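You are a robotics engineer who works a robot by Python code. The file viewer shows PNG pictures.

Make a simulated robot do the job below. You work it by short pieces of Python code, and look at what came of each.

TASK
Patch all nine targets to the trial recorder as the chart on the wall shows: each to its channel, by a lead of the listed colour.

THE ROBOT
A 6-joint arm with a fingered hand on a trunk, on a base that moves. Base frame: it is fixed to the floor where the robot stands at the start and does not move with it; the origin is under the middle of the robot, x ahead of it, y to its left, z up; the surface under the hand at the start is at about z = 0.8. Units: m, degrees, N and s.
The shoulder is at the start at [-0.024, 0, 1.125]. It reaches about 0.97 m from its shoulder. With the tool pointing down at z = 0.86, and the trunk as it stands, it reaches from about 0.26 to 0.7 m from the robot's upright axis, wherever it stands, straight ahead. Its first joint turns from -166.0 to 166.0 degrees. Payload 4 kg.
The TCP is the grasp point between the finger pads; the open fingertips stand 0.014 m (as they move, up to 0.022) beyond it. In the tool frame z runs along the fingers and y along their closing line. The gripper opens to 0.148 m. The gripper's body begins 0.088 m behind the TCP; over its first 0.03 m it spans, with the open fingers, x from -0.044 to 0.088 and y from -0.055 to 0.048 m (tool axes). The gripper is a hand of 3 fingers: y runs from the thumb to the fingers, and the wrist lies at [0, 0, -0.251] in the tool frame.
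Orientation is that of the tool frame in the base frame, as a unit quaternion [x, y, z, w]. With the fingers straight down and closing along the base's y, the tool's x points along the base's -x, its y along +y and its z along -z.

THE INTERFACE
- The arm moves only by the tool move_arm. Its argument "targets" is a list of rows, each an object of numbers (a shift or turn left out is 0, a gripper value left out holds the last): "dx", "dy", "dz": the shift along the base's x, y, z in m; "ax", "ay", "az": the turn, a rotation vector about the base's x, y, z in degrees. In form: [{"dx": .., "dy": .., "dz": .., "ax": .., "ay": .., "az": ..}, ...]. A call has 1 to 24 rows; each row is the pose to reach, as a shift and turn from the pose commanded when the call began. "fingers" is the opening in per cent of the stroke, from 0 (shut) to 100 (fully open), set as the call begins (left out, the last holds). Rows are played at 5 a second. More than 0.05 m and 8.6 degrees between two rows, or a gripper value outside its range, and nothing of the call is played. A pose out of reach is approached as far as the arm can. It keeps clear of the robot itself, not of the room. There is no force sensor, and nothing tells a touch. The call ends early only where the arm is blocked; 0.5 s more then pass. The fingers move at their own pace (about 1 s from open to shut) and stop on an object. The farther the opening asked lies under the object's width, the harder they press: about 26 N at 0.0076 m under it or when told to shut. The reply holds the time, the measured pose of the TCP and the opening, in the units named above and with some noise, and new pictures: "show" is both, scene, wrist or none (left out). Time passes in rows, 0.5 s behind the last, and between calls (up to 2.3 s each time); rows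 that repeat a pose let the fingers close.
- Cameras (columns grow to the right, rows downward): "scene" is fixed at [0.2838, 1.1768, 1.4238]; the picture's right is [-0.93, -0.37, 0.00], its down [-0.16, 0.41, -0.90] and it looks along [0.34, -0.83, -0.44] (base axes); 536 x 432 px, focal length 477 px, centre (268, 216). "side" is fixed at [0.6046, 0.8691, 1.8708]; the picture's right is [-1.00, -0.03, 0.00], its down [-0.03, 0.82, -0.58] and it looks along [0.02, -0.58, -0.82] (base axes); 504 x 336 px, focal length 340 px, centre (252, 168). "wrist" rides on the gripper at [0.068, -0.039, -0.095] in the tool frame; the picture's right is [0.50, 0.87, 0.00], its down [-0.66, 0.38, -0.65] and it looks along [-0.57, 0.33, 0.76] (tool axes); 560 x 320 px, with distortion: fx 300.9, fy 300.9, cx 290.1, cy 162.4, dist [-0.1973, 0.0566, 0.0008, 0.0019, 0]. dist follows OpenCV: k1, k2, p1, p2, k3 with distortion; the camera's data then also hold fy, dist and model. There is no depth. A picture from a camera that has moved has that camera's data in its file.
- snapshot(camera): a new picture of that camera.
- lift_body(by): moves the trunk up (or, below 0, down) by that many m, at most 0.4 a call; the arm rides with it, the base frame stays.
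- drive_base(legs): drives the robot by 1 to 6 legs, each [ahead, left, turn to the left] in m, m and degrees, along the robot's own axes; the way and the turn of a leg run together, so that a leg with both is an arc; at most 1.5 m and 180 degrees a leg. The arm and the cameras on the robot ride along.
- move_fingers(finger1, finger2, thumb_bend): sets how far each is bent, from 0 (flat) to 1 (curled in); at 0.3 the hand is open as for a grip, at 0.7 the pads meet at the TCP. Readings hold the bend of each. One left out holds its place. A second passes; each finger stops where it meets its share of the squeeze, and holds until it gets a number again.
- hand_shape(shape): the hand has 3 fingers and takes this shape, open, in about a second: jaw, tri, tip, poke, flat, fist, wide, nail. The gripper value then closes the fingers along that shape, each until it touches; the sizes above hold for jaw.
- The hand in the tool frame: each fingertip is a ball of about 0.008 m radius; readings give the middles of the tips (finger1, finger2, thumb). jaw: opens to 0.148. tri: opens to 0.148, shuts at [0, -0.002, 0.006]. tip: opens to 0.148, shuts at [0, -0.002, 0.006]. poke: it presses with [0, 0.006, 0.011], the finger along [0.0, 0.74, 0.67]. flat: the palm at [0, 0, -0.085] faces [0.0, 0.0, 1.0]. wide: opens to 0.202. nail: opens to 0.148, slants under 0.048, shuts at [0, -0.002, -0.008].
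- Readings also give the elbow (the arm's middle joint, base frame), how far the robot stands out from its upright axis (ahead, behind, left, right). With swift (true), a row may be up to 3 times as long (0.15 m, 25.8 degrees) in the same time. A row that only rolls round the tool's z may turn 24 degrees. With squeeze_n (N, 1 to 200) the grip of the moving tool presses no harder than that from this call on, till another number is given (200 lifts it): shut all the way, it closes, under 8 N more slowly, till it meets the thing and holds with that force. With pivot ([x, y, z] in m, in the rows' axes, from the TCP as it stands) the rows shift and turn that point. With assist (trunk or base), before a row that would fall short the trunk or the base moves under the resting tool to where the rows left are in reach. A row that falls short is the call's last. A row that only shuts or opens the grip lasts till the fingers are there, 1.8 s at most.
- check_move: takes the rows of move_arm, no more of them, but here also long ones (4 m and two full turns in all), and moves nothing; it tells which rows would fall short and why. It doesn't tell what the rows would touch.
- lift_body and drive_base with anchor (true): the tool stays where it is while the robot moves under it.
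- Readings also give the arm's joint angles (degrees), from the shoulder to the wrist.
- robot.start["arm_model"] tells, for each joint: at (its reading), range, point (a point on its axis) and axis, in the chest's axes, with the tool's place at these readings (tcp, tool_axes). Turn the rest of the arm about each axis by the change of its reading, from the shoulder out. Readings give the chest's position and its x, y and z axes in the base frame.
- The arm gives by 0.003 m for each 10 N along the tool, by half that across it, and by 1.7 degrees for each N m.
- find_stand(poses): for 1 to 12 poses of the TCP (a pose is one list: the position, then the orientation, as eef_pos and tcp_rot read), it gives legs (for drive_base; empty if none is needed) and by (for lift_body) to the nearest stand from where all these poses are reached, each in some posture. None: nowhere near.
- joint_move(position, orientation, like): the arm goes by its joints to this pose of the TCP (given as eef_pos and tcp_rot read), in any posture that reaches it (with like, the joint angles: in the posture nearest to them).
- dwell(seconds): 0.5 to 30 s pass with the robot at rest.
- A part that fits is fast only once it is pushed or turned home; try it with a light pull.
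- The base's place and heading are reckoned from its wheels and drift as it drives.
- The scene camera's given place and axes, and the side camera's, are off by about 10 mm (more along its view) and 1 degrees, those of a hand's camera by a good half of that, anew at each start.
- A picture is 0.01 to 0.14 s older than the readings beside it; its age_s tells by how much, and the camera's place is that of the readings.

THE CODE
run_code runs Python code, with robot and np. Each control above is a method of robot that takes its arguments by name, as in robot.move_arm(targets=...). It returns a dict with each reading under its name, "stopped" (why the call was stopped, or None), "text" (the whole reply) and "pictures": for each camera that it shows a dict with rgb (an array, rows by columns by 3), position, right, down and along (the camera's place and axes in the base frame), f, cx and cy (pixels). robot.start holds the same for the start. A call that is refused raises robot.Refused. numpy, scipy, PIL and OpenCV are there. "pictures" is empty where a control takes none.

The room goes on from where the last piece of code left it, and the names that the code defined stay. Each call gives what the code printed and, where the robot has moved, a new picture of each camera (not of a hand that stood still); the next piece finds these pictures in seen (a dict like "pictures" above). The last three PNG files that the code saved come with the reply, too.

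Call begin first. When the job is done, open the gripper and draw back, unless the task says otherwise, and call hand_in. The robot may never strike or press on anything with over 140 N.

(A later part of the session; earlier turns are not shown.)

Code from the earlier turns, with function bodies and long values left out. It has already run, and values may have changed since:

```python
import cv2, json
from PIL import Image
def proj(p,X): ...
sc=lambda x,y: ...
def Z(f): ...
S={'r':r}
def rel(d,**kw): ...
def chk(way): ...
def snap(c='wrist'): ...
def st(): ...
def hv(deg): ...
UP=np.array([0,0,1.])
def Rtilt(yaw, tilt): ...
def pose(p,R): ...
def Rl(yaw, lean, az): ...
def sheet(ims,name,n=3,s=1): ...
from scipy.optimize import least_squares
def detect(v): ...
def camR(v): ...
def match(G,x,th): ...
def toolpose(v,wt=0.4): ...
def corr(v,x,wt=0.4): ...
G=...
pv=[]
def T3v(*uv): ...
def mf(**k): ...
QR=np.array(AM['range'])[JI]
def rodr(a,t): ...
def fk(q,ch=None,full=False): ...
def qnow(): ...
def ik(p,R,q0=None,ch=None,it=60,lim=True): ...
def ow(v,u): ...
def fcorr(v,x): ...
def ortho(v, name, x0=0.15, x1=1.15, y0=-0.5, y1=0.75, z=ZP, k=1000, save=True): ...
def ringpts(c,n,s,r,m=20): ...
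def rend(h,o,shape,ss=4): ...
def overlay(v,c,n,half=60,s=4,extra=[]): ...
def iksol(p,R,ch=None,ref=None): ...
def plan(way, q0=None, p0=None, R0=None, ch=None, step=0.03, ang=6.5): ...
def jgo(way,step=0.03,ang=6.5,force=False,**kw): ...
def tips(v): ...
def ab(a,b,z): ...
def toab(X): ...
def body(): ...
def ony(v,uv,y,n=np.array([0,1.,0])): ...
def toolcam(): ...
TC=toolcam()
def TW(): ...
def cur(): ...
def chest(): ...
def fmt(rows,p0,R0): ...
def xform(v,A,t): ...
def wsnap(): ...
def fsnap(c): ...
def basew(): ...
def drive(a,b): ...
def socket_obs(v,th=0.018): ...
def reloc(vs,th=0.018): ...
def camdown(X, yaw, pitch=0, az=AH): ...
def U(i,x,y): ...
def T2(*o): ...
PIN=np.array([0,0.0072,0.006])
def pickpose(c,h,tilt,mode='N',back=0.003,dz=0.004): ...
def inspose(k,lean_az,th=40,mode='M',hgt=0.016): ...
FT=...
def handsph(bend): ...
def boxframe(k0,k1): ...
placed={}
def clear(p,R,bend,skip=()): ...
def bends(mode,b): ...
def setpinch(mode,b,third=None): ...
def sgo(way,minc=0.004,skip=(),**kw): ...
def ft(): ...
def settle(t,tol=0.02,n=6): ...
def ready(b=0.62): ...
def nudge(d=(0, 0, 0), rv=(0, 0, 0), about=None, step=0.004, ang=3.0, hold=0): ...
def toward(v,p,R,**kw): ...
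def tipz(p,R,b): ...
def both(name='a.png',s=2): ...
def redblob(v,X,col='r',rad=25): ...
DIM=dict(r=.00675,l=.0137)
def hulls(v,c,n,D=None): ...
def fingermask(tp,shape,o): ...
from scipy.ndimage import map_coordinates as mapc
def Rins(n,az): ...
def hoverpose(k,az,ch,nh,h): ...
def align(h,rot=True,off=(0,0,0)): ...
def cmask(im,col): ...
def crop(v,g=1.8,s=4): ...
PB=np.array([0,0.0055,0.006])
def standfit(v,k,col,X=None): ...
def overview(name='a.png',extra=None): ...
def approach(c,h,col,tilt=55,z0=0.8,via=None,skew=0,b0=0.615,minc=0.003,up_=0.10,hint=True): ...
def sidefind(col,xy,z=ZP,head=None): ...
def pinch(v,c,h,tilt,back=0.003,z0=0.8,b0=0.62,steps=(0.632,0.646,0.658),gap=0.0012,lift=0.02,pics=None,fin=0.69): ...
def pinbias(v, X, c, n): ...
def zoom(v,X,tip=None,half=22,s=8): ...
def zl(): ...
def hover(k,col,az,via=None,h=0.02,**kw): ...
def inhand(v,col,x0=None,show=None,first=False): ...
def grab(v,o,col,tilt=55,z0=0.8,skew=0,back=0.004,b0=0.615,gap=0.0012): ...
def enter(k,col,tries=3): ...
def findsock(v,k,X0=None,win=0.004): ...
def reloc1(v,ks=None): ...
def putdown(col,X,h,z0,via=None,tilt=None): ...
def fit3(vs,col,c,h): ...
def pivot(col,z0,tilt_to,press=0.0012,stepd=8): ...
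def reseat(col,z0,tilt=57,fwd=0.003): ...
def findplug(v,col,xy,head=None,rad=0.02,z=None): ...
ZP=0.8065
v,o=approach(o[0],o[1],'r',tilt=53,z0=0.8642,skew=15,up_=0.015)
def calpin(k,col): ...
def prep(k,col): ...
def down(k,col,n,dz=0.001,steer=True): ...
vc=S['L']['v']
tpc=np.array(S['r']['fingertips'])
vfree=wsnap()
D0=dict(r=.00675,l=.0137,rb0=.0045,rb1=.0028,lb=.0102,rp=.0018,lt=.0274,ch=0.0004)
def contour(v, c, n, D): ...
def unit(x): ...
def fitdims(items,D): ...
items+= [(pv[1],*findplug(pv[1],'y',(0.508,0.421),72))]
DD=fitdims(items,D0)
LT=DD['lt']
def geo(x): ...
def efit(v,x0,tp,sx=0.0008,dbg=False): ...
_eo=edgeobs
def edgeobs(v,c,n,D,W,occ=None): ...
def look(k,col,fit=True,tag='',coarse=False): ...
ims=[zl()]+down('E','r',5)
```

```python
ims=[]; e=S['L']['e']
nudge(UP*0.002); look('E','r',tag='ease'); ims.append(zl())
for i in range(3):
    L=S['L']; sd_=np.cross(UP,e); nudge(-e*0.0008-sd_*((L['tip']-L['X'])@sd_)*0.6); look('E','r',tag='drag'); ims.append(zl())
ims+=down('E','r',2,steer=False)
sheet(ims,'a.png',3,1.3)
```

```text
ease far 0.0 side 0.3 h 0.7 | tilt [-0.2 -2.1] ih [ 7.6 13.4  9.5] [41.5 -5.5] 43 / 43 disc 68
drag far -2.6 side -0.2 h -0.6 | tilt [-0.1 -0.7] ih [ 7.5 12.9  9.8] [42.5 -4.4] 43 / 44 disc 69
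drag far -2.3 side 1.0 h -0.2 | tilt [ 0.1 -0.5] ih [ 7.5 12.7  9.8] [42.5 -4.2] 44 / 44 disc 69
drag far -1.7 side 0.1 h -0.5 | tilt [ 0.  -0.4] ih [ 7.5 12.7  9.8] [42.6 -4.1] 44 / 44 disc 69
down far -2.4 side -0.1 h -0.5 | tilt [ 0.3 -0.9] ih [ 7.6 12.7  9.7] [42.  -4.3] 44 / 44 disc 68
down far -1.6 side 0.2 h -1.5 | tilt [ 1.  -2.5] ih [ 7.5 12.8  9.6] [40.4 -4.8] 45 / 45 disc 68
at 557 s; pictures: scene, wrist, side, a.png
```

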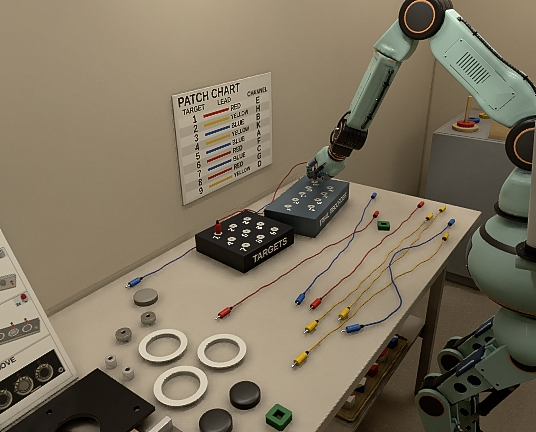

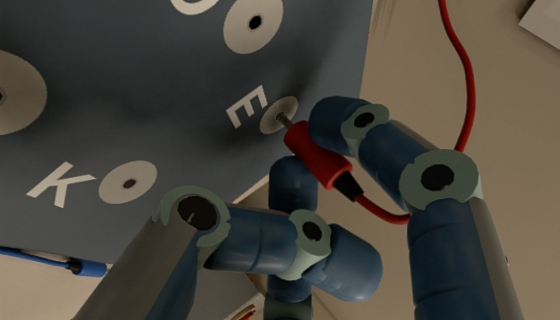

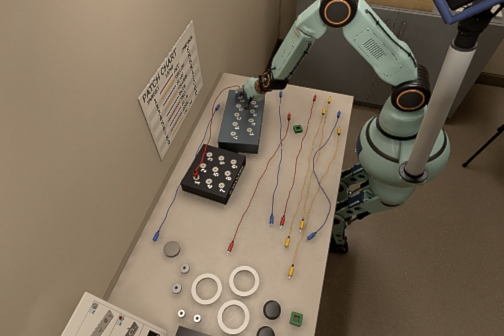

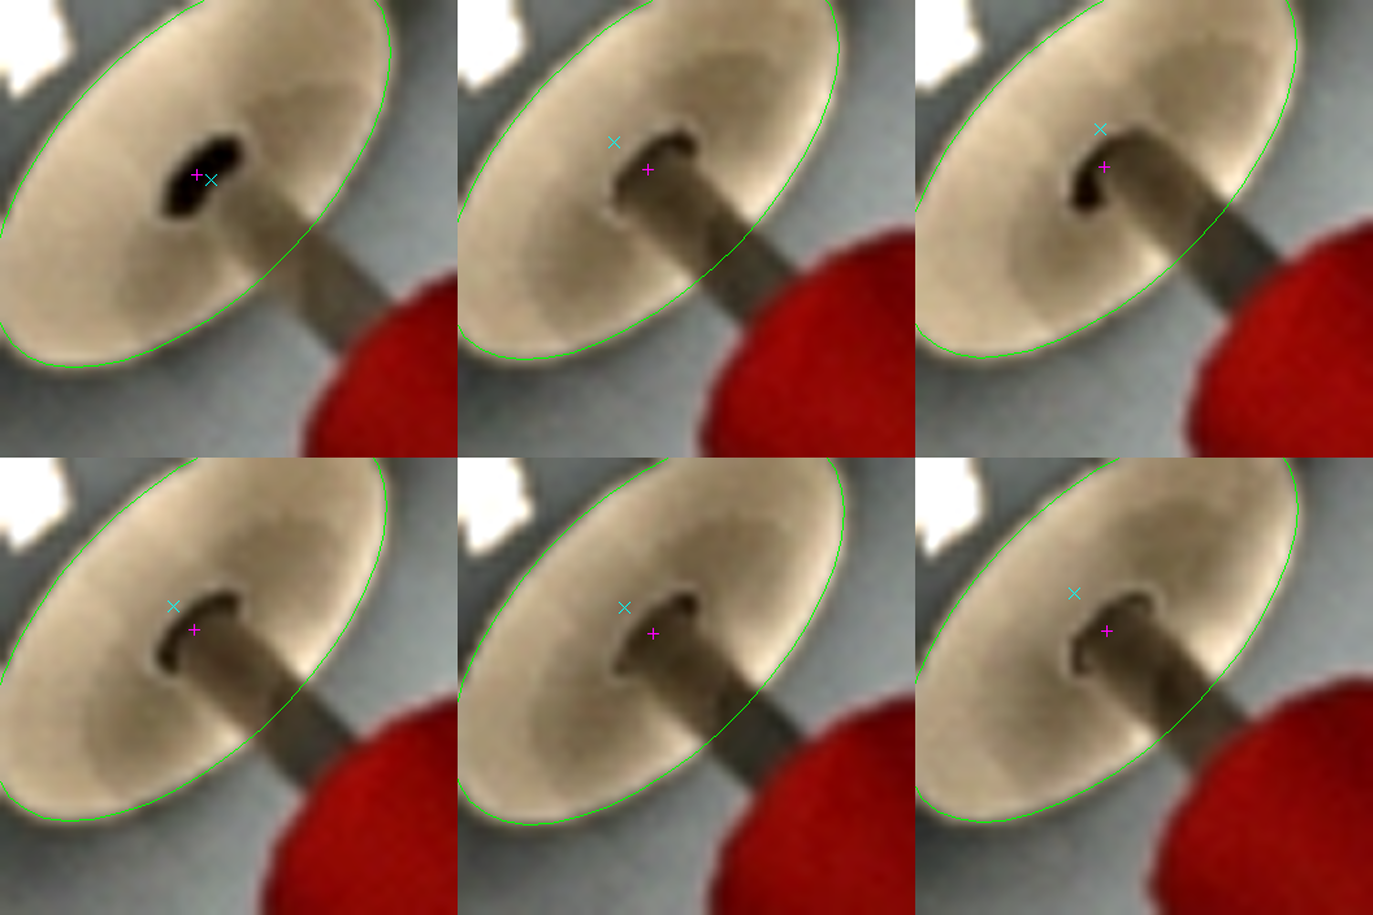

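```python
DZS=0.0012; S['rd']=0.0105
S['dd']=0.0002; S['X0']=None
def setsock(k):
    S['X0']=G[k]+UP*DZS; S['Xs']=[]
setsock('E'); S['X0'][:2]+=[0.0005,0.0008]
def push(k,col,maxn=8,dz=0.0018):
    ims=[];hs=[S['L']['h']]
    for i in range(maxn):
        L=S['L']; c_=(L['X']-L['c'])*[1,1,0]; c_-=L['e']*(c_@L['e'])*0.6
        nudge(c_*0.5-UP*dz,step=0.002); look(k,col,tag='push'); ims.append(zl()); hs.append(S['L']['h'])
        if hs[-1]<-0.0075 or (len(hs)>2 and hs[-3]-hs[-1]<0.0012): break
    return ims
look('E','r'); ims=push('E','r'); sheet(ims,'a.png',4); ft()
```

```text
far 0.6 side 0.2 h -2.7 | tilt [ 1.  -2.8] ih [ 7.6 12.8  9.6] [40.2 -5. ] 45 / 45 disc 68
push far -0.8 side 0.1 h -3.3 | tilt [-0.1 -0.5] ih [ 7.6 13.   9.4] [42.6 -4.4] 42 / 44 disc 68
push far -1.1 side 0.1 h -3.7 | tilt [ 0.2 -1. ] ih [ 7.7 13.3  9.2] [42.  -4.5] 43 / 44 disc 66
[0.61, 0.7, 1.0] [[0.0191, 0.0103, 0.0102], [-0.0051, 0.0084, 0.0047], [0.0003, 0.0283, -0.0378]]
at 557 s; pictures: scene, wrist, side, a.png
```

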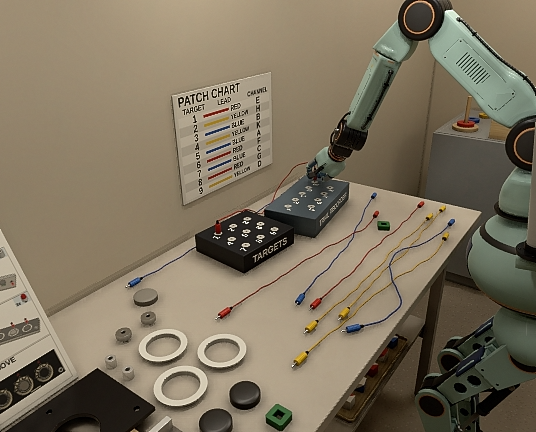

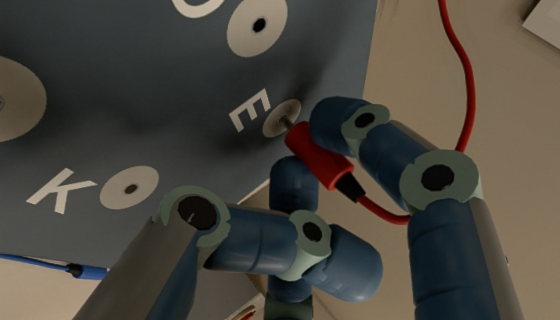

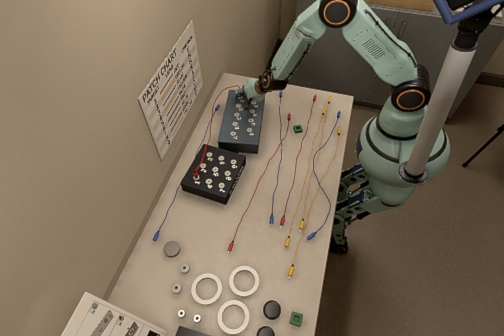

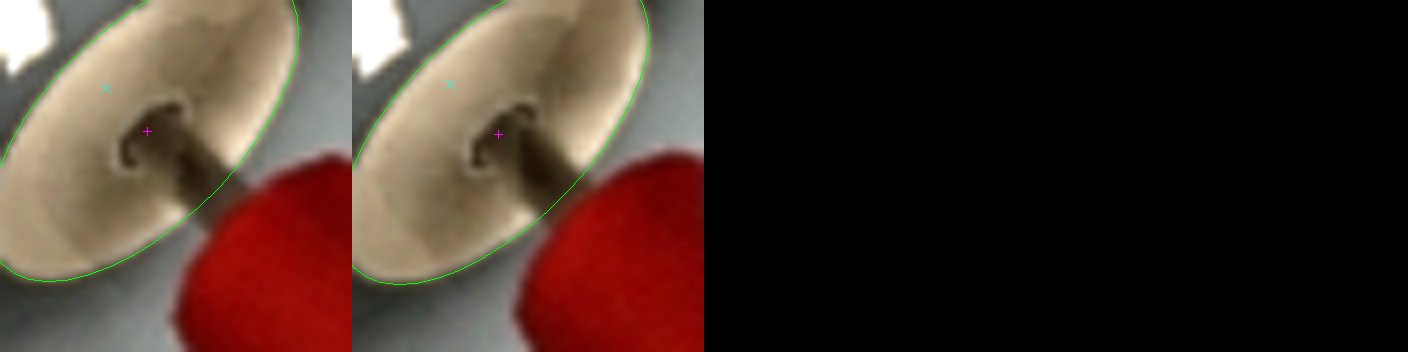

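```python
def push(k,col,maxn=8,dz=0.0018,slip=0.004):
    ims=[];c0=S['ih'][0].copy()
    for i in range(maxn):
        L=S['L']; c_=(L['X']-L['c'])*[1,1,0]; c_-=L['e']*(c_@L['e'])*0.7
        nudge(c_*0.5-UP*dz,step=0.002); look(k,col,tag='push'); ims.append(zl())
        if S['L']['h']<-0.008 or np.linalg.norm(S['ih'][0]-c0)>slip or np.abs(S['L']['n'][:2]).max()>0.14: break
    return ims
ims=push('E','r'); sheet(ims,'a.png',4); ft(); Image.fromarray(S['dbg']).save('b.png')
```

```text
push far -1.3 side 0.1 h -6.4 | tilt [-0.5  1.2] ih [ 7.9 13.1  9. ] [44.2 -3.6] 39 / 41 disc 58
push far -0.9 side -0.0 h -7.6 | tilt [-0.  -0.1] ih [ 7.8 13.9  8.9] [43.  -4.1] 37 / 40 disc 55
push far 6.6 side 0.2 h -9.4 | tilt [ 1.9 -8.9] ih [ 6.4 15.3 11.4] [35.1 -8.3] 29 / 39 disc 51
[0.61, 0.7, 1.0] [[0.0187, 0.0121, 0.0101], [-0.0052, 0.0096, 0.0045], [0.0003, 0.0283, -0.0378]]
at 559 s; pictures: scene, wrist, side, a.png, b.png
```

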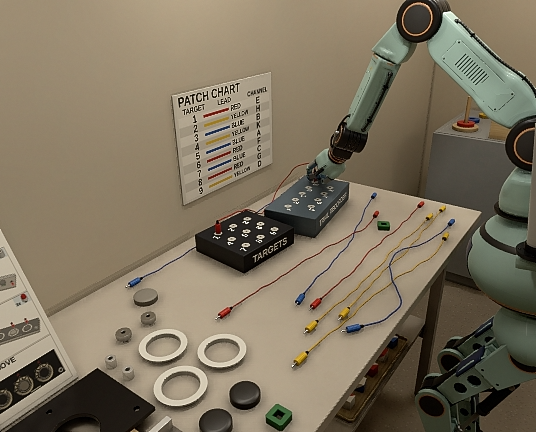

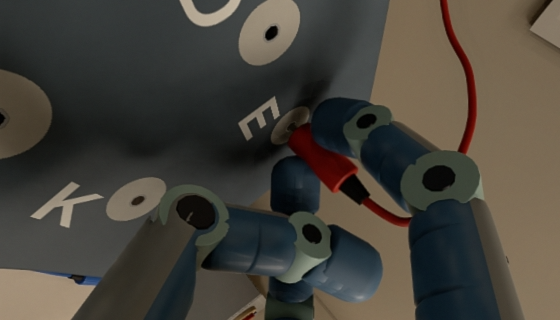

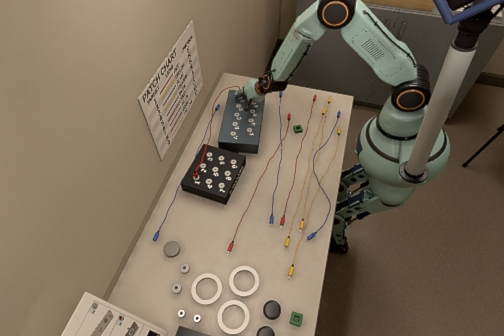

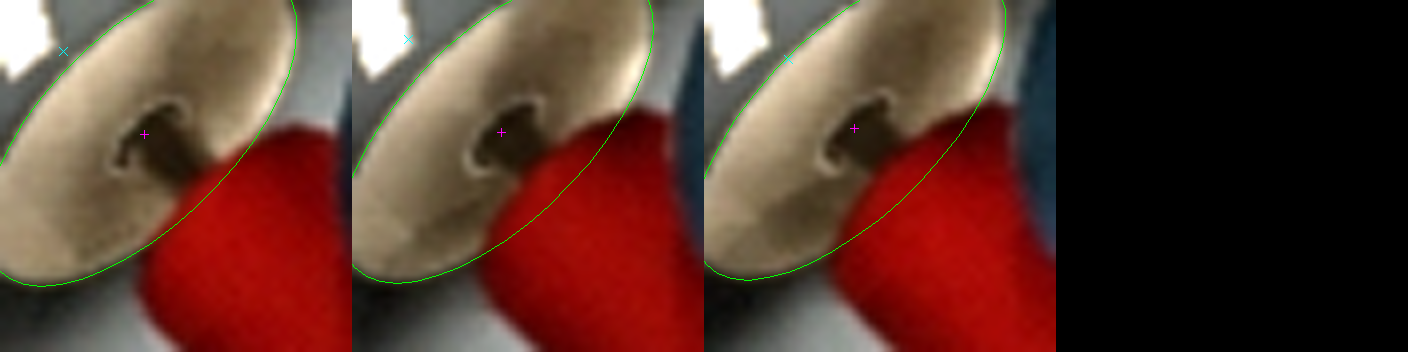

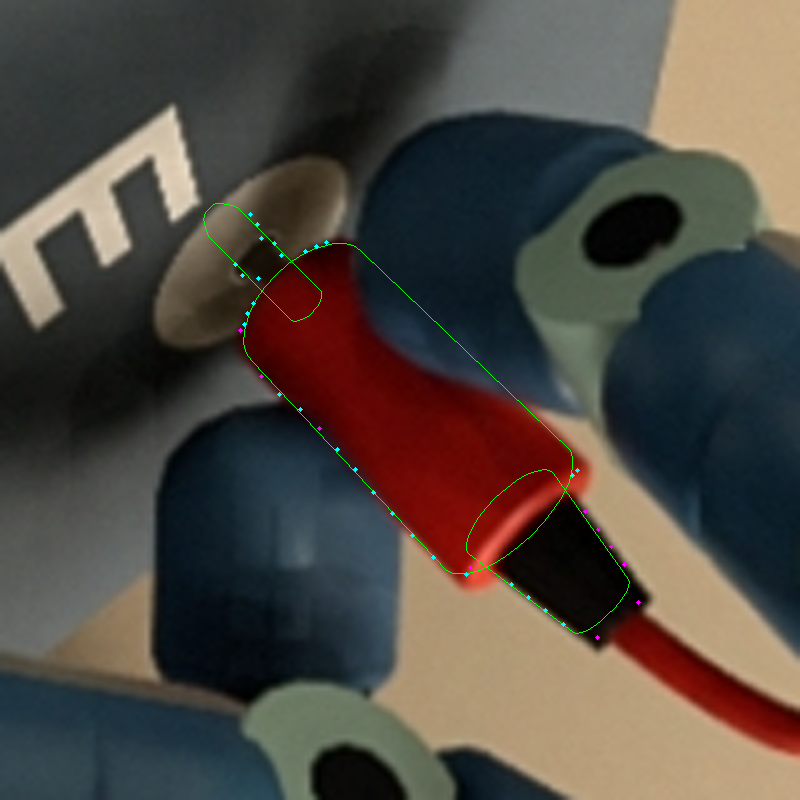

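```python
def sq(n): S['r']=robot.move_arm(targets=Z(1),squeeze_n=n)
def stand(k,col):
    v=wsnap(); X=findsock(v,k,S['X0'])
    if X is None: X=S['X0'].copy(); Xs=X
    else:
        dv=unit(X-v['position']); Xs=X+dv*((S['X0']-X)@dv)
    g,_,im=standfit(v,k,col,X); return v,g,Xs,im
def seat(k,col,press=0.014):
    mf(finger1=0.635,finger2=0.635); mf(finger1=0.62,finger2=0.62)
    p,R=wsnap()['tool']; nudge(S['X0']+UP*0.039-(p+R@PB),step=0.005)
    v,g,X,i1=stand(k,col); print('gap before',g)
    if not 0.001<g<0.0095: Image.fromarray(i1).save('a.png'); print('check!'); return g
    p,R=v['tool']; nudge(X+UP*(g+0.0335)-(p+R@PB)); sq(200)
    for b in (0.645,0.665,0.685,0.70): mf(finger1=b,finger2=b)
    ft(); z0=wsnap()['tool'][0][2]; pr=g+press-0.0052; lg=[]
    for i in range(4): nudge(-UP*pr/4,step=0.0015); v=wsnap(); lg.append(round((v['tool'][0][2]-z0)*1000,1))
    print('pressed',round(pr*1000,1),'moved',lg); ft(); i2=crop(v,s=4); i2=cv2.resize(i2,(600,600))
    nudge(UP*0.007,step=0.003); mf(finger1=0.66,finger2=0.66); mf(finger1=0.62,finger2=0.62); sq(13)
    v,g,X,i3=stand(k,col); print('gap after',g); S['seatX']=X; sheet([i1,i2,i3],'a.png',3,0.85)
    return g
g=seat('E','r')
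```

```text
gap before 0.00625
[0.68, 0.67, 1.0] [[0.0092, 0.0042, 0.0081], [-0.0091, 0.0055, 0.0094], [-0.0002, 0.027, -0.0402]]
pressed 15.0 moved [np.float64(-5.2), np.float64(-7.8), np.float64(-8.5), np.float64(-11.5)]
[0.68, 0.68, 1.0] [[0.0096, 0.0066, 0.0058], [-0.01, 0.0067, 0.0061], [-0.0005, 0.0278, -0.0396]]
gap after 0.0005
at 576 s; pictures: scene, wrist, side, a.png
```

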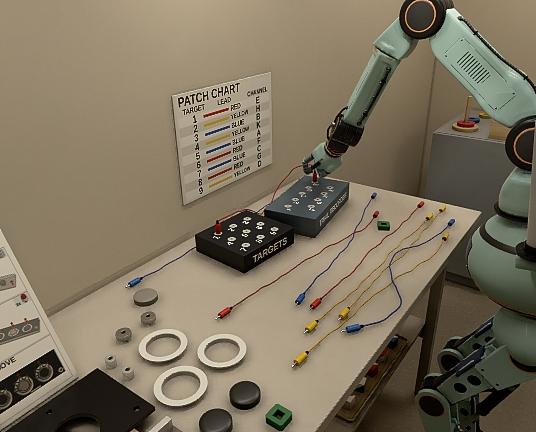

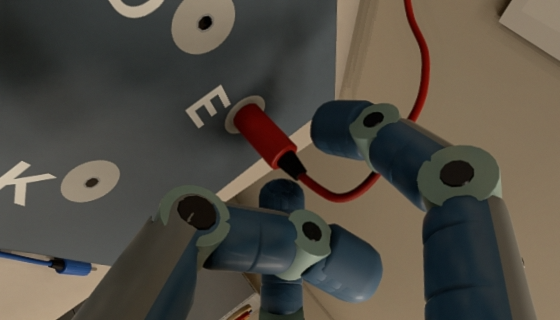

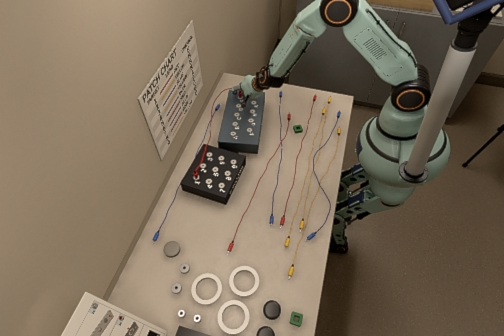

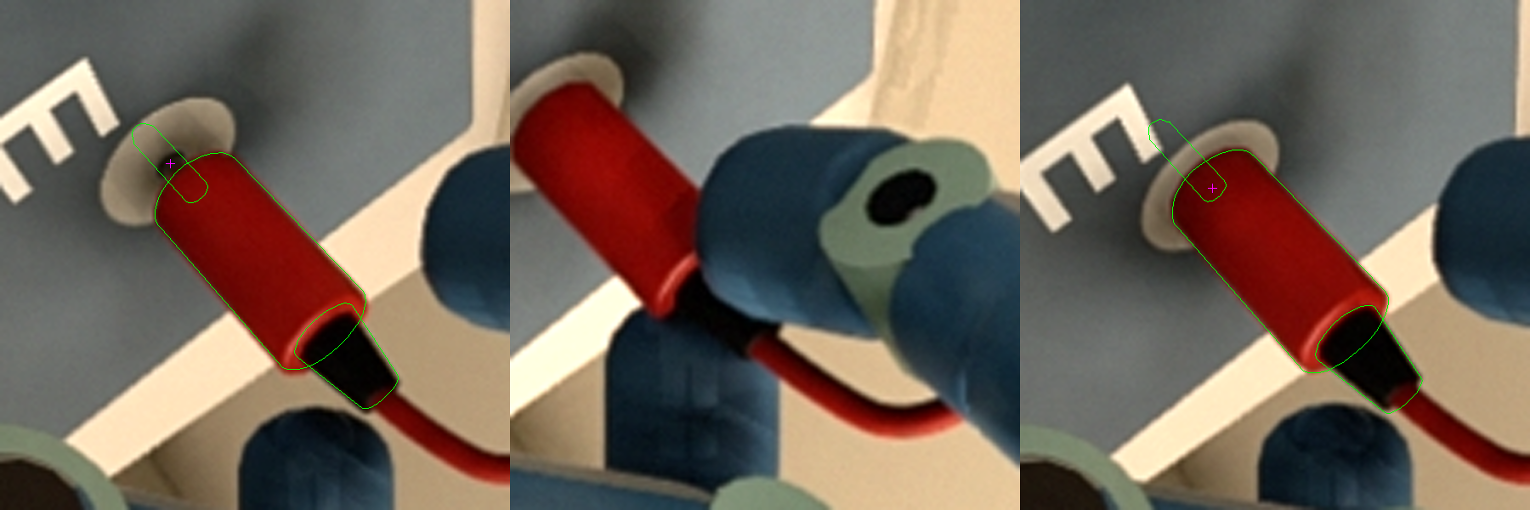

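```python
names=[k for k,v in globals().items() if callable(v) and getattr(v,'__module__',None) in (None,'__main__','builtins') and not k.startswith('_')]
print(names)
print(S.keys()); print(placed); print(st())
```

```text
['up', 'ray', 'onz', 'proj', 'tri', 'sd', 'sc', 'Z', 'cur', 'mkrows', 'fmt', 'path', 'go', 'rel', 'chk', 'snap', 'st', 'hv', 'Rtilt', 'pose', 'Rl', 'sheet', 'detect', 'camR', 'corr', 'match', 'res', 'toolpose', 'wsnap', 'T3v', 'mf', 'chest', 'rodr', 'fk', 'qnow', 'ik', 'ow', 'fcorr', 'fn', 'U', 'fsnap', 'ortho', 'cmask', 'ringpts', 'hulls', 'rend', 'overlay', 'findplug', 'pickpose', 'iksol', 'plan', 'jgo', 'tips', 'ab', 'toab', 'body', 'ony', 'toolcam', 'TW', 'xform', 'basew', 'drive', 'socket_obs', 'reloc', 'camdown', 'T2', 'inspose', 'handsph', 'boxframe', 'clear', 'bends', 'setpinch', 'ready', 'sgo', 'ft', 'settle', 'nudge', 'toward', 'tipz', 'pinch', 'both', 'redblob', 'fingermask', 'inhand', 'findsock', 'Rins', 'hoverpose', 'look', 'align', 'zoom', 'crop', 'standfit', 'overview', 'approach', 'sidefind', 'grab', 'pinbias', 'zl', 'hover', 'enter', 'reloc1', 'putdown', 'fit3', 'pivot', 'reseat', 'calpin', 'prep', 'down', 'contour', 'edgeobs', 'unit', 'fitdims', 'geo', 'efit', 'setsock', 'push', 'sq', 'stand', 'seat']
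dict_keys(['r', 'T', 'mode', 'last', 'rd', 'ih', 'L', 'xb', 'th0', 'X0', 'pb', 'dd', 'ps0', 'Xs', 'efit', 'dbg', 'seatX'])
{'1': 'r'}
pos [0.6869, -0.2099, 0.8956] q [-2.3, 34.5, 0.0, 112.5, -119.3, 25.2, 152.4] w 0.0366 [0.62, 0.62, 1.0] [[0.0188, 0.0116, 0.006], [-0.0186, 0.0101, 0.0051], [0.0002, 0.0281, -0.0388]] base [0.1384, 0.0036, -14.7] t 576.0
None
at 576 s; pictures: none, as the robot has not moved
```

```python
def tug(k,col):
    X=S['seatX']; p,R=wsnap()['tool']; nudge(X+UP*0.018-(p+R@PIN),step=0.004); sq(4)
    for b in (0.645,0.66,0.675): mf(finger1=b,finger2=b)
    ft(); nudge(UP*0.004,step=0.002); ft()
    v,g,X,i1=stand(k,col); print('gap under pull',g)
    mf(finger1=0.645,finger2=0.645); mf(finger1=0.62,finger2=0.62); sq(13)
    v,g,X,i2=stand(k,col); print('gap after pull',g); sheet([i1,i2],'a.png',2,0.85); return g
tug('E','r')
```

```text
[0.67, 0.65, 1.0] [[0.0125, 0.0068, 0.0067], [-0.015, 0.0078, 0.0068], [0.0007, 0.028, -0.0376]]
[0.67, 0.65, 1.0] [[0.0125, 0.0068, 0.0067], [-0.015, 0.0078, 0.0068], [0.0007, 0.028, -0.0376]]
gap under pull 0.00025
gap after pull 0.0005
at 584 s; pictures: scene, wrist, side, a.png
```

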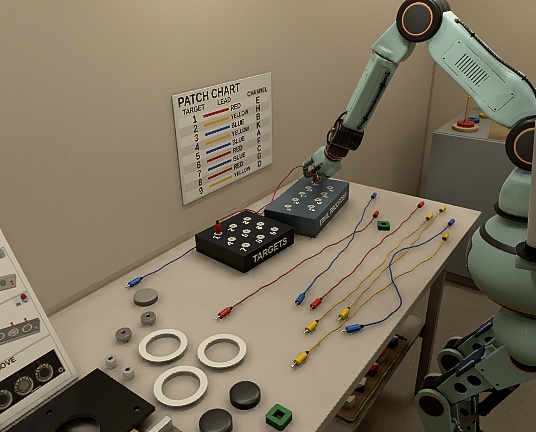

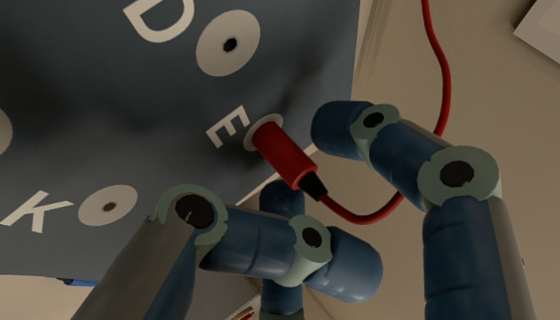

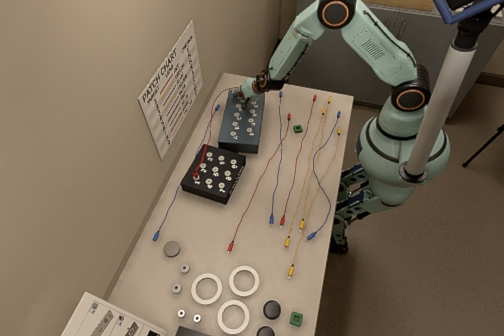

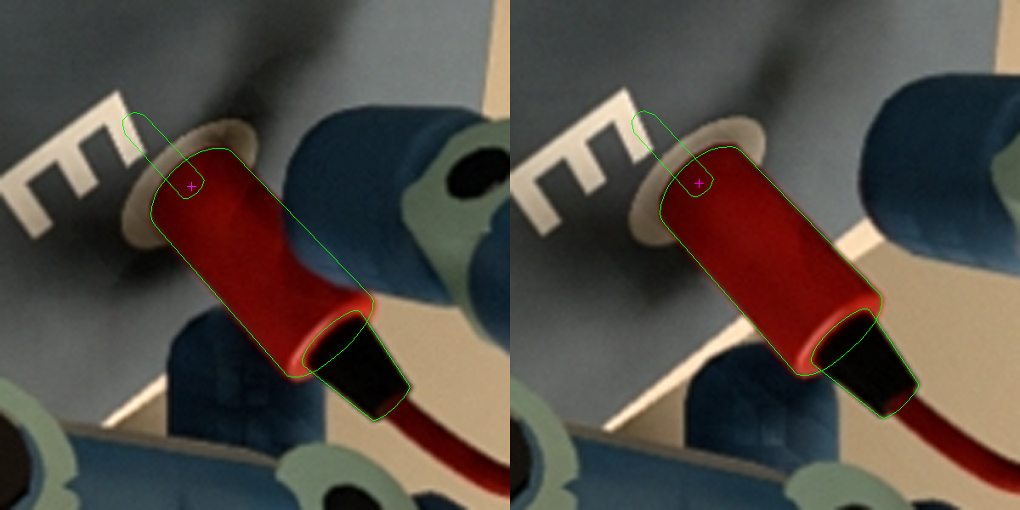

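```python
placed['E']='r'
nudge([0,0,0.05],step=0.008); v1=wsnap(); mf(finger1=.5,finger2=.5); nudge([0,0,.05],step=.02); v2=wsnap(); st()
sheet([v1['rgb'],v2['rgb']],'b.png',2,1.0); overview()
```

```text
pos [0.6872, -0.2077, 0.9859] q [-2.6, 23.3, 0.0, 112.8, -94.7, 22.1, 125.9] w 0.0448 [0.5, 0.5, 1.0] [[0.0393, 0.0217, 0.0058], [-0.0396, 0.0227, 0.0061], [0.0002, 0.0286, -0.0373]] base [0.1384, 0.0036, -14.7] t 588.3
at 588 s; pictures: scene, wrist, side, b.png, a.png
```

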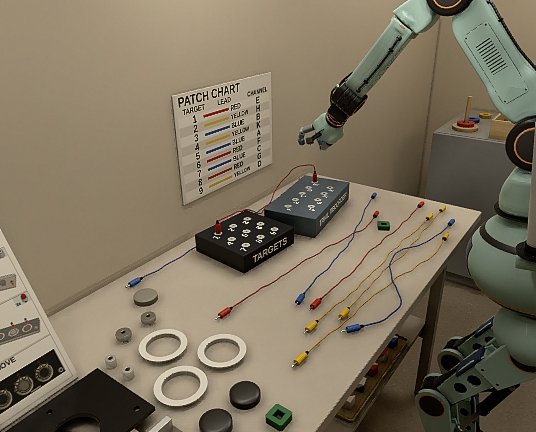

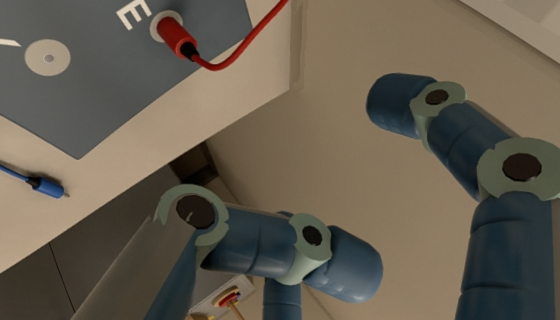

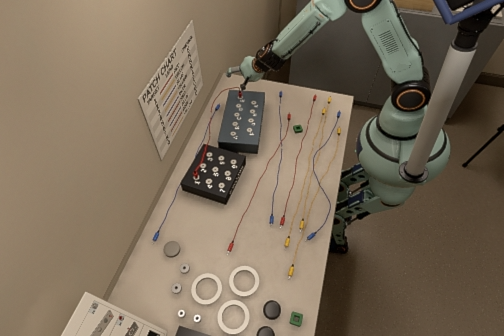

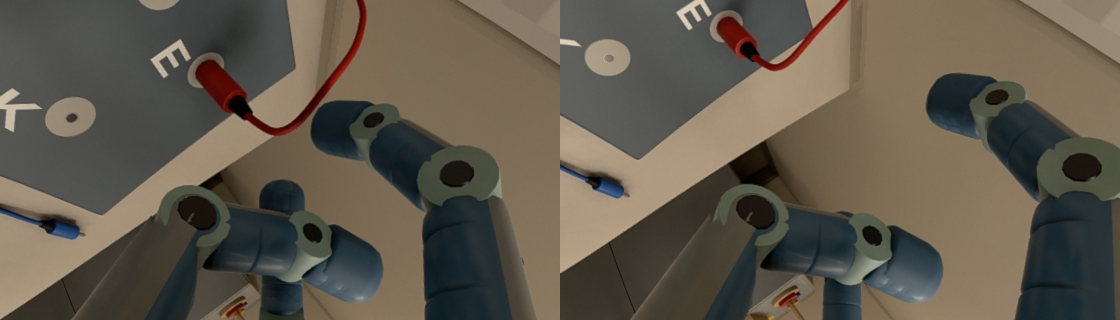

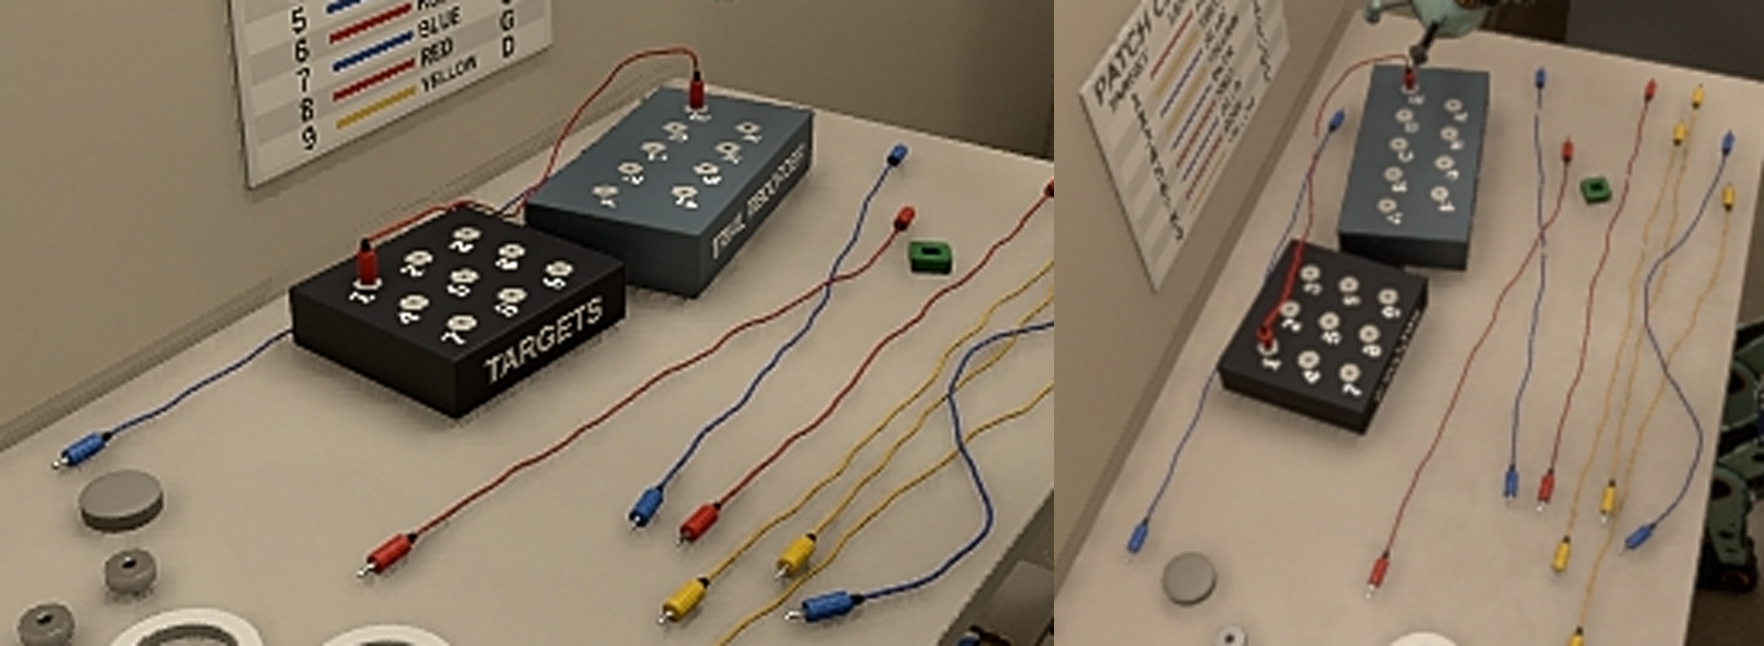

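```python
sav=dict(placed)
for k in names: placed[k]='x'
def ihm(th): 
    t=np.radians(th); return np.array([0,0.007,0.007]),np.array([0,-np.sin(t),np.cos(t)])
for th in (35,45):
  print('theta',th)
  for k in ('5','C','H'):
    row=[]
    for az in range(0,360,15):
        c,n=ihm(th); p,R=hoverpose(k,az,c,n,-0.010)
        d=clear(p,R,[0.62,0.62,1],skip=(k,)); d2=clear(p,R,[0.665,0.665,1],skip=(k,))
        f=lambda d:min([x for kk,x in d.items() if kk in names]+[0.025])
        row.append('%d:%d/%d'%(az,f(d)*1000,f(d2)*1000))
    print(k,' '.join(row))
placed.clear(); placed.update(sav)
print(QR, LT, DIM, FT)
```

```text
theta 35
Traceback (most recent call last):
  File "code101", line 11, in <module>
    d=clear(p,R,[0.62,0.62,1],skip=(k,)); d2=clear(p,R,[0.665,0.665,1],skip=(k,))
  File "code30", line 29, in clear
    cyl=[(k,G[k][:2],0.007,G[k][2]+0.028) for k in placed if k not in skip]+[(k,G[k][:2],0.004,G[k][2]+0.045) for k in placed if k not in skip]+[(k,*t) for k,t in THINGS.items()]
            ~^^^
KeyError: 'up'
at 588 s; pictures: none, as the robot has not moved
```

```python
names=list('123456789')+list('ABCDEFGHK'); print(list(G.keys()))
placed.clear(); placed.update({'1':'r','E':'r'})
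def ihm(th): 
    t=np.radians(th); return np.array([0,0.007,0.007]),np.array([0,-np.sin(t),np.cos(t)])
def azscan():
  sav=dict(placed)
  try:
    for k in names: placed[k]='x'
    for th in (35,45):
      print('theta',th)
      for k in ('5','C','H'):
        row=[]
        for az in range(0,360,15):
            c,n=ihm(th); p,R=hoverpose(k,az,c,n,-0.010)
            d=clear(p,R,[0.62,0.62,1],skip=(k,)); d2=clear(p,R,[0.665,0.665,1],skip=(k,))
            f=lambda d:min([x for kk,x in d.items() if kk in names]+[0.025])
            row.append('%d:%d/%d'%(az,f(d)*1000,f(d2)*1000))
        print(k,' '.join(row))
  finally: placed.clear(); placed.update(sav)
azscan()
print(QR, LT, DIM, FT)
```

```text
['1', '2', '3', '4', '5', '6', '7', '8', '9', 'A', 'B', 'C', 'D', 'E', 'F', 'G', 'H', 'K']
theta 35
5 0:1/1 15:5/5 30:-1/-1 45:6/6 60:-4/-4 75:-9/-9 90:2/2 105:0/0 120:0/0 135:6/6 150:-5/-5 165:-11/-11 180:1/1 195:5/5 210:-2/-2 225:6/6 240:-4/-4 255:-9/-9 270:2/2 285:0/0 300:0/0 315:6/6 330:-5/-5 345:-11/-11
C 0:0/6 15:4/7 30:13/10 45:18/17 60:5/5 75:-6/-6 90:-10/-10 105:2/2 120:14/14 135:4/4 150:-8/-8 165:0/0 180:0/4 195:-8/-8 210:0/0 225:14/14 240:6/6 255:-6/-6 270:-10/-10 285:2/2 300:14/14 315:16/12 330:7/7 345:1/6
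H 0:0/4 15:-8/-8 30:0/0 45:14/14 60:5/5 75:-6/-6 90:-10/-10 105:2/2 120:14/14 135:16/11 150:6/7 165:0/6 180:0/6 195:4/7 210:13/10 225:18/17 240:6/6 255:-6/-6 270:-10/-10 285:2/2 300:14/14 315:4/4 330:-7/-7 345:0/0
theta 45
5 0:0/0 15:3/3 30:-9/-9 45:0/2 60:-8/-8 75:-12/-12 90:-1/0 105:-4/-4 120:-4/-4 135:5/5 150:-7/-7 165:-12/-12 180:0/0 195:3/3 210:-9/-9 225:0/2 240:-8/-8 255:-12/-12 270:-1/0 285:-4/-4 300:-4/-4 315:5/5 330:-7/-7 345:-12/-12
C 0:1/7 15:0/3 30:7/3 45:15/10 60:4/4 75:-9/-9 90:-12/-12 105:0/0 120:1/1 135:3/3 150:-13/-13 165:0/0 180:1/3 195:-12/-12 210:0/0 225:1/1 240:4/4 255:-9/-9 270:-12/-12 285:0/0 300:4/4 315:10/5 330:1/3 345:0/6
H 0:0/3 15:-12/-12 30:0/0 45:1/1 60:4/4 75:-9/-9 90:-12/-12 105:0/0 120:4/4 135:9/4 150:1/3 165:0/6 180:1/7 195:0/4 210:7/3 225:15/10 240:4/4 255:-9/-9 270:-12/-12 285:0/0 300:2/2 315:3/3 330:-13/-13 345:0/0
[[-164.  164.]
 [ -84.  118.]
 [   2.  147.]
 [-164.  164.]
 [-115.  115.]
 [-172.  172.]] 0.02763001366044781 {'r': np.float64(0.006628476445388789), 'l': np.float64(0.013491926769260556)} {0.3: [(0.082, 0.006), (0.0788, -0.0146), (0.067, -0.046)], 0.59: [(0.029, 0.006), (0.0446, -0.008), (0.055, -0.04)], 0.63: [(0.021, 0.006), (0.038, -0.0067), (0.0506, -0.038)], 0.665: [(0.0145, 0.006), (0.0295, -0.005), (0.0436, -0.036)], 0.7: [(0.008, 0.006), (0.021, -0.009), (0.041, -0.036)], 0.84: [(-0.01, -0.0095), (0.006, -0.018), (0.034, -0.036)], 1.0: [(-0.028, -0.04), (-0.008, -0.0305), (0.025, -0.038)]}
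at 588 s; pictures: none, as the robot has not moved
```

```python
ready(0.615)
p,R=cur(); print(toab(p))
Rc=Rtilt(30,40)
print(iksol(ab(0.62,0.10,1.08),Rc))
sgo([(ab(0.66,0.0,1.08),None),(ab(0.62,0.10,1.08),Rc)],step=0.04,ang=8); st()
drive(0.13,0.33); st()
c_=np.array([0.953,0.411,0.806])
for sk in (-20,-25,-30,-35):
    for t_ in (50,52,55):
        p,R=pickpose(c_,73+sk,t_); print(sk,t_,iksol(p,R)[0].round(0),iksol(p,R)[1],clear(p,R,[0.615,0.615,1]))
```

```text
[ 0.7174 -0.0304  0.9864]
(array([  7.6387,   5.244 , 120.5777,  61.7895,  36.4286,  79.305 ]), True)
pos [0.6255, -0.0572, 1.0801] q [7.6, 5.2, 0.0, 120.4, 61.7, 36.4, 79.6] w 0.0367 [0.61, 0.61, 1.0] [[0.0203, 0.0123, 0.0055], [-0.021, 0.0133, 0.0062], [-0.0002, 0.028, -0.0377]] base [0.1384, 0.0036, -14.7] t 594.1
drive [[-0.006087142570377498, 0.2904617896017961, 0]] None (array([0.1344, 0.3266]), np.float64(-14.763998207088955))
pos [0.6926, 0.2214, 1.08] q [7.6, 5.3, 0.0, 120.3, 61.5, 36.5, 79.6] w 0.0367 [0.61, 0.61, 1.0] [[0.0203, 0.0123, 0.0055], [-0.021, 0.0133, 0.0062], [-0.0002, 0.028, -0.0377]] base [0.2096, 0.2817, -14.6] t 597.7
-20 50 [-12.  67.  58.  72.  41.  68.] True {'table': -0.0023, 'wall': -0.0038, 'disc': 0.0029}
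-20 52 [-11.  68.  58.  76.  42.  64.] True {'table': -0.0026, 'wall': -0.0024, 'disc': 0.0029}
-20 55 [-10.  68.  59.  81.  43.  59.] True {'table': -0.0031, 'wall': -0.0004, '1': 0.0142, 'disc': 0.0029}
-25 50 [-12.  65.  63.  79.  36.  65.] True {'table': -0.0023, 'wall': 0.0031, 'disc': -0.0002}
-25 52 [-12.  65.  64.  83.  37.  61.] True {'table': -0.0026, 'wall': 0.0047, 'disc': -0.0002}
-25 55 [-11.  66.  64.  89.  39.  55.] True {'table': -0.0031, 'wall': 0.0072, '1': 0.0235, 'disc': -0.0002}
-30 50 [-13.  63.  67.  86.  31.  61.] True {'table': -0.0023, 'wall': 0.0102, 'disc': -0.0032}
-30 52 [-13.  64.  68.  91.  32.  56.] True {'table': -0.0026, 'wall': 0.0121, 'disc': -0.0034}
-30 55 [-12.  64.  69.  97.  35.  50.] True {'table': -0.0031, 'wall': 0.015, 'disc': -0.0035}
-35 50 [-15.  62.  71.  95.  27.  56.] True {'table': -0.0023, 'wall': 0.0176, 'disc': -0.0066}
-35 52 [-14.  62.  72. 100.  29.  51.] True {'table': -0.0026, 'wall': 0.0198, 'disc': -0.0074}
-35 55 [-14.  63.  73. 107.  31.  44.] True {'table': -0.0031, 'wall': 0.023, 'disc': -0.0077}
at 598 s; pictures: scene, wrist, side
```

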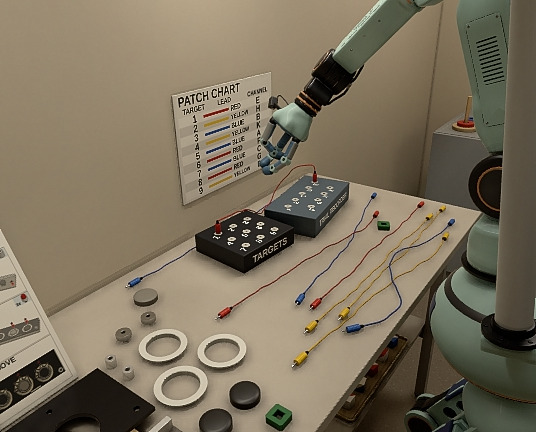

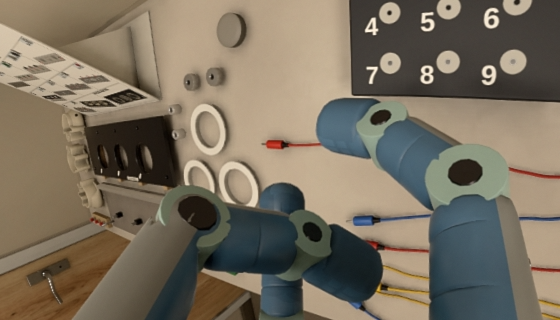

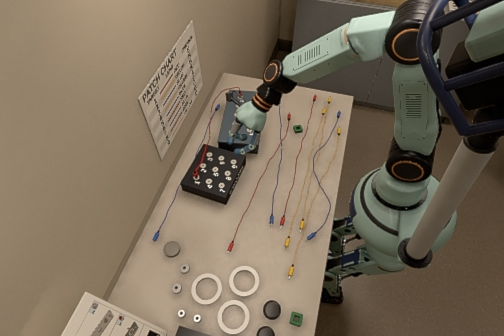

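```python
Rc=Rtilt(45,50)
sgo([(ab(0.73,0.37,0.99),Rc)],step=0.04,ang=8); v=wsnap(); reloc([v]); v=wsnap(); reloc1(v); va=v
p,R=pickpose(c_,73-25,55,dz=0.06)
sgo([(p+UP*0.1,R),(p,R)],step=0.03); st(); v=wsnap()
o=findplug(v,'b',c_,73); print(o,toab(o[0]))
sheet([va['rgb'],v['rgb']],'a.png',2,1.4)
ortho(v,'b.png',0.84,1.06,0.32,0.52,0.806,3500);
```

```text
reloc [2] [-0.0021 -0.0003 -0.0001] 0.13 rms 0.12 (array([0.1321, 0.3245]), np.float64(-14.63499315232786))
reloc 3 [0.1 0.3 0. ]
pos [0.9494, 0.4102, 0.8752] q [-11.7, 59.2, 0.0, 68.4, 84.9, 38.3, 59.6] w 0.0368 [0.61, 0.61, 1.0] [[0.0203, 0.0123, 0.0055], [-0.021, 0.0133, 0.0062], [0.0001, 0.0286, -0.0384]] base [0.2096, 0.2817, -14.6] t 602.1
no plug found
Traceback (most recent call last):
  File "code104", line 5, in <module>
    o=findplug(v,'b',c_,73); print(o,toab(o[0]))
                                          ~^^^
TypeError: 'NoneType' object is not subscriptable
at 602 s; pictures: scene, wrist, side
```

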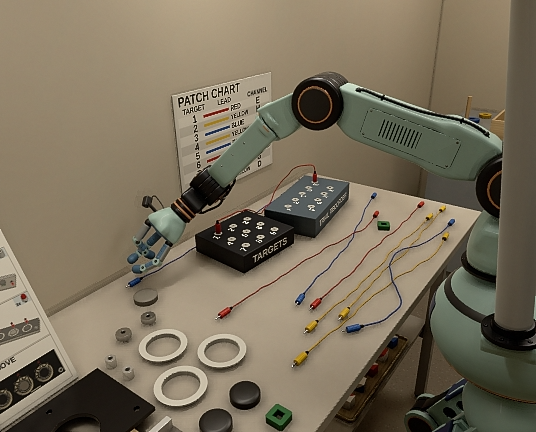

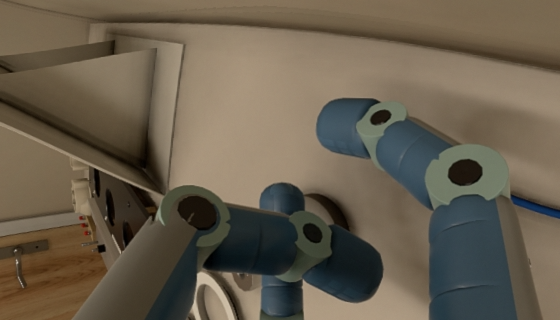

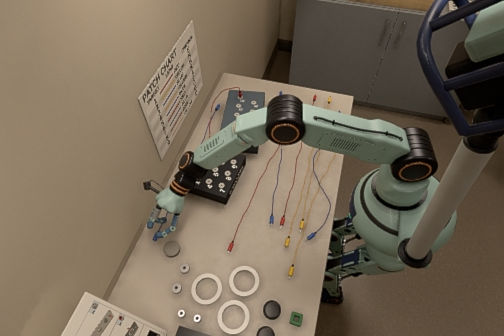

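```python
p,R=pickpose(c_,73-25,55,dz=0.022)
sgo([(p,R)],step=0.015); st(); v=wsnap()
o=findplug(v,'b',c_,73); print(o)
if o: Image.fromarray(overlay(v,o[0],hv(o[1]),half=130,s=3,extra=tips(v))).save('a.png')
ortho(v,'b.png',0.84,1.06,0.34,0.52,0.812,3500);
```

```text
pos [0.9524, 0.4078, 0.8379] q [-11.4, 64.3, 0.0, 64.6, 86.3, 38.8, 57.9] w 0.0367 [0.61, 0.61, 1.0] [[0.0203, 0.0123, 0.0055], [-0.021, 0.0133, 0.0062], [-0.0006, 0.0281, -0.0382]] base [0.2096, 0.2817, -14.6] t 603.2
(array([0.956 , 0.406 , 0.8065]), np.float64(75.11848442142349))
at 603 s; pictures: scene, wrist, side, a.png, b.png
```

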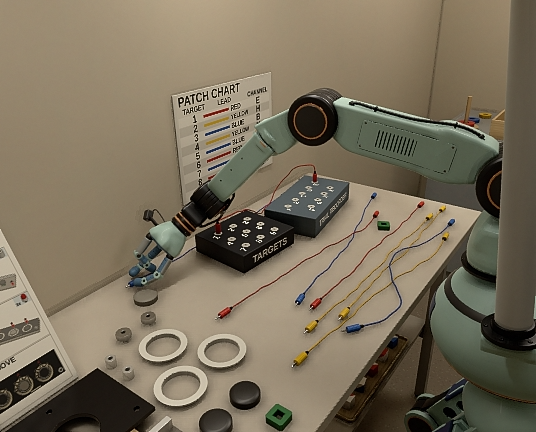

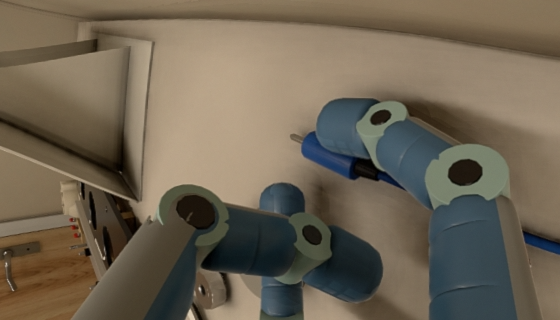

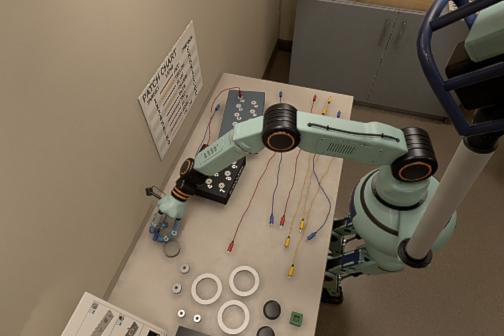

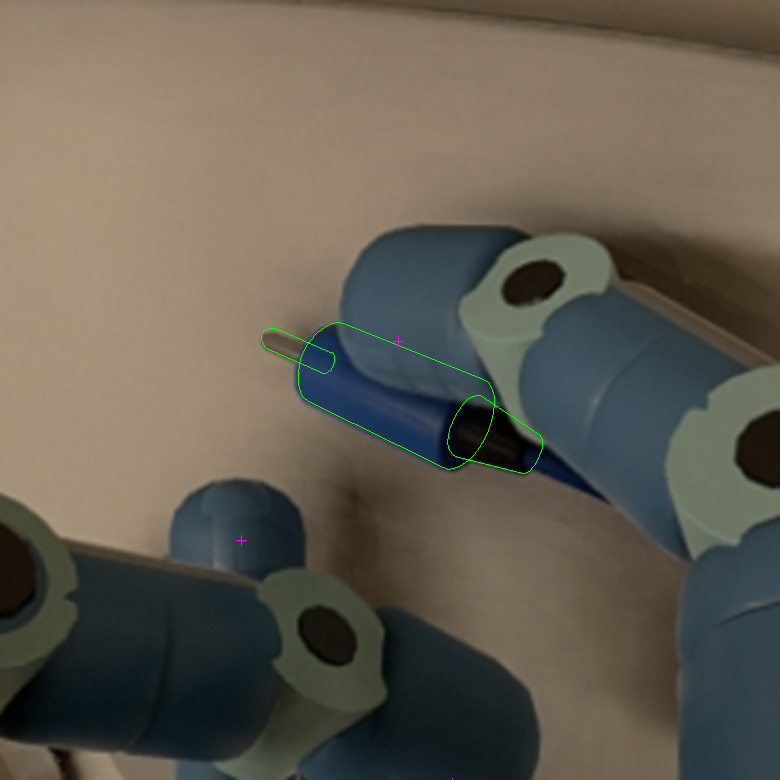

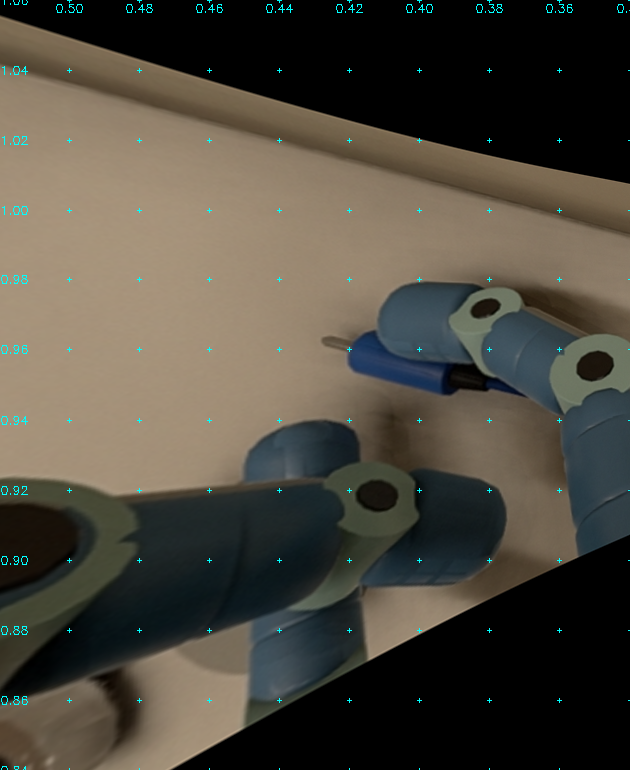

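```python
print(clear(*pickpose(o[0],o[1]-28,55,dz=0.0075),[0.615,0.615,1]))
sq(13)
ok=grab(v,o,'b',tilt=55,skew=-28,back=0.004,gap=0.001); print(ok); st()
```

```text
{'table': 0.0009, 'wall': 0.0044, '1': 0.0246, 'disc': 0.0051}
[[ 20.3  12.3   5.5 -21.   13.3   6.2]
 [ 18.6  10.6   6.6 -17.9  11.    5.6]
 [ 17.2   9.4   5.6 -16.7   9.2   5.8]
 [ 13.5   8.    4.6 -17.    7.3   5.9]
 [  9.3   3.8   6.7 -15.8   7.    6.8]
 [  8.6   4.7   7.  -17.3   8.4   8.6]]
in hand [-0.0053  0.0079  0.0153] [35.9 -7.2] tips along -0.0054 off axis 0.0056 sep 0.0262
True
pos [0.9565, 0.4042, 0.8382] q [-11.2, 64.2, 0.0, 64.5, 86.6, 38.3, 58.2] w 0.0365 [0.68, 0.63, 1.0] [[0.0086, 0.0047, 0.007], [-0.0173, 0.0084, 0.0086], [-0.0002, 0.0287, -0.0375]] base [0.2096, 0.2817, -14.6] t 612.8
at 613 s; pictures: scene, wrist, side, b.png, a.png
```

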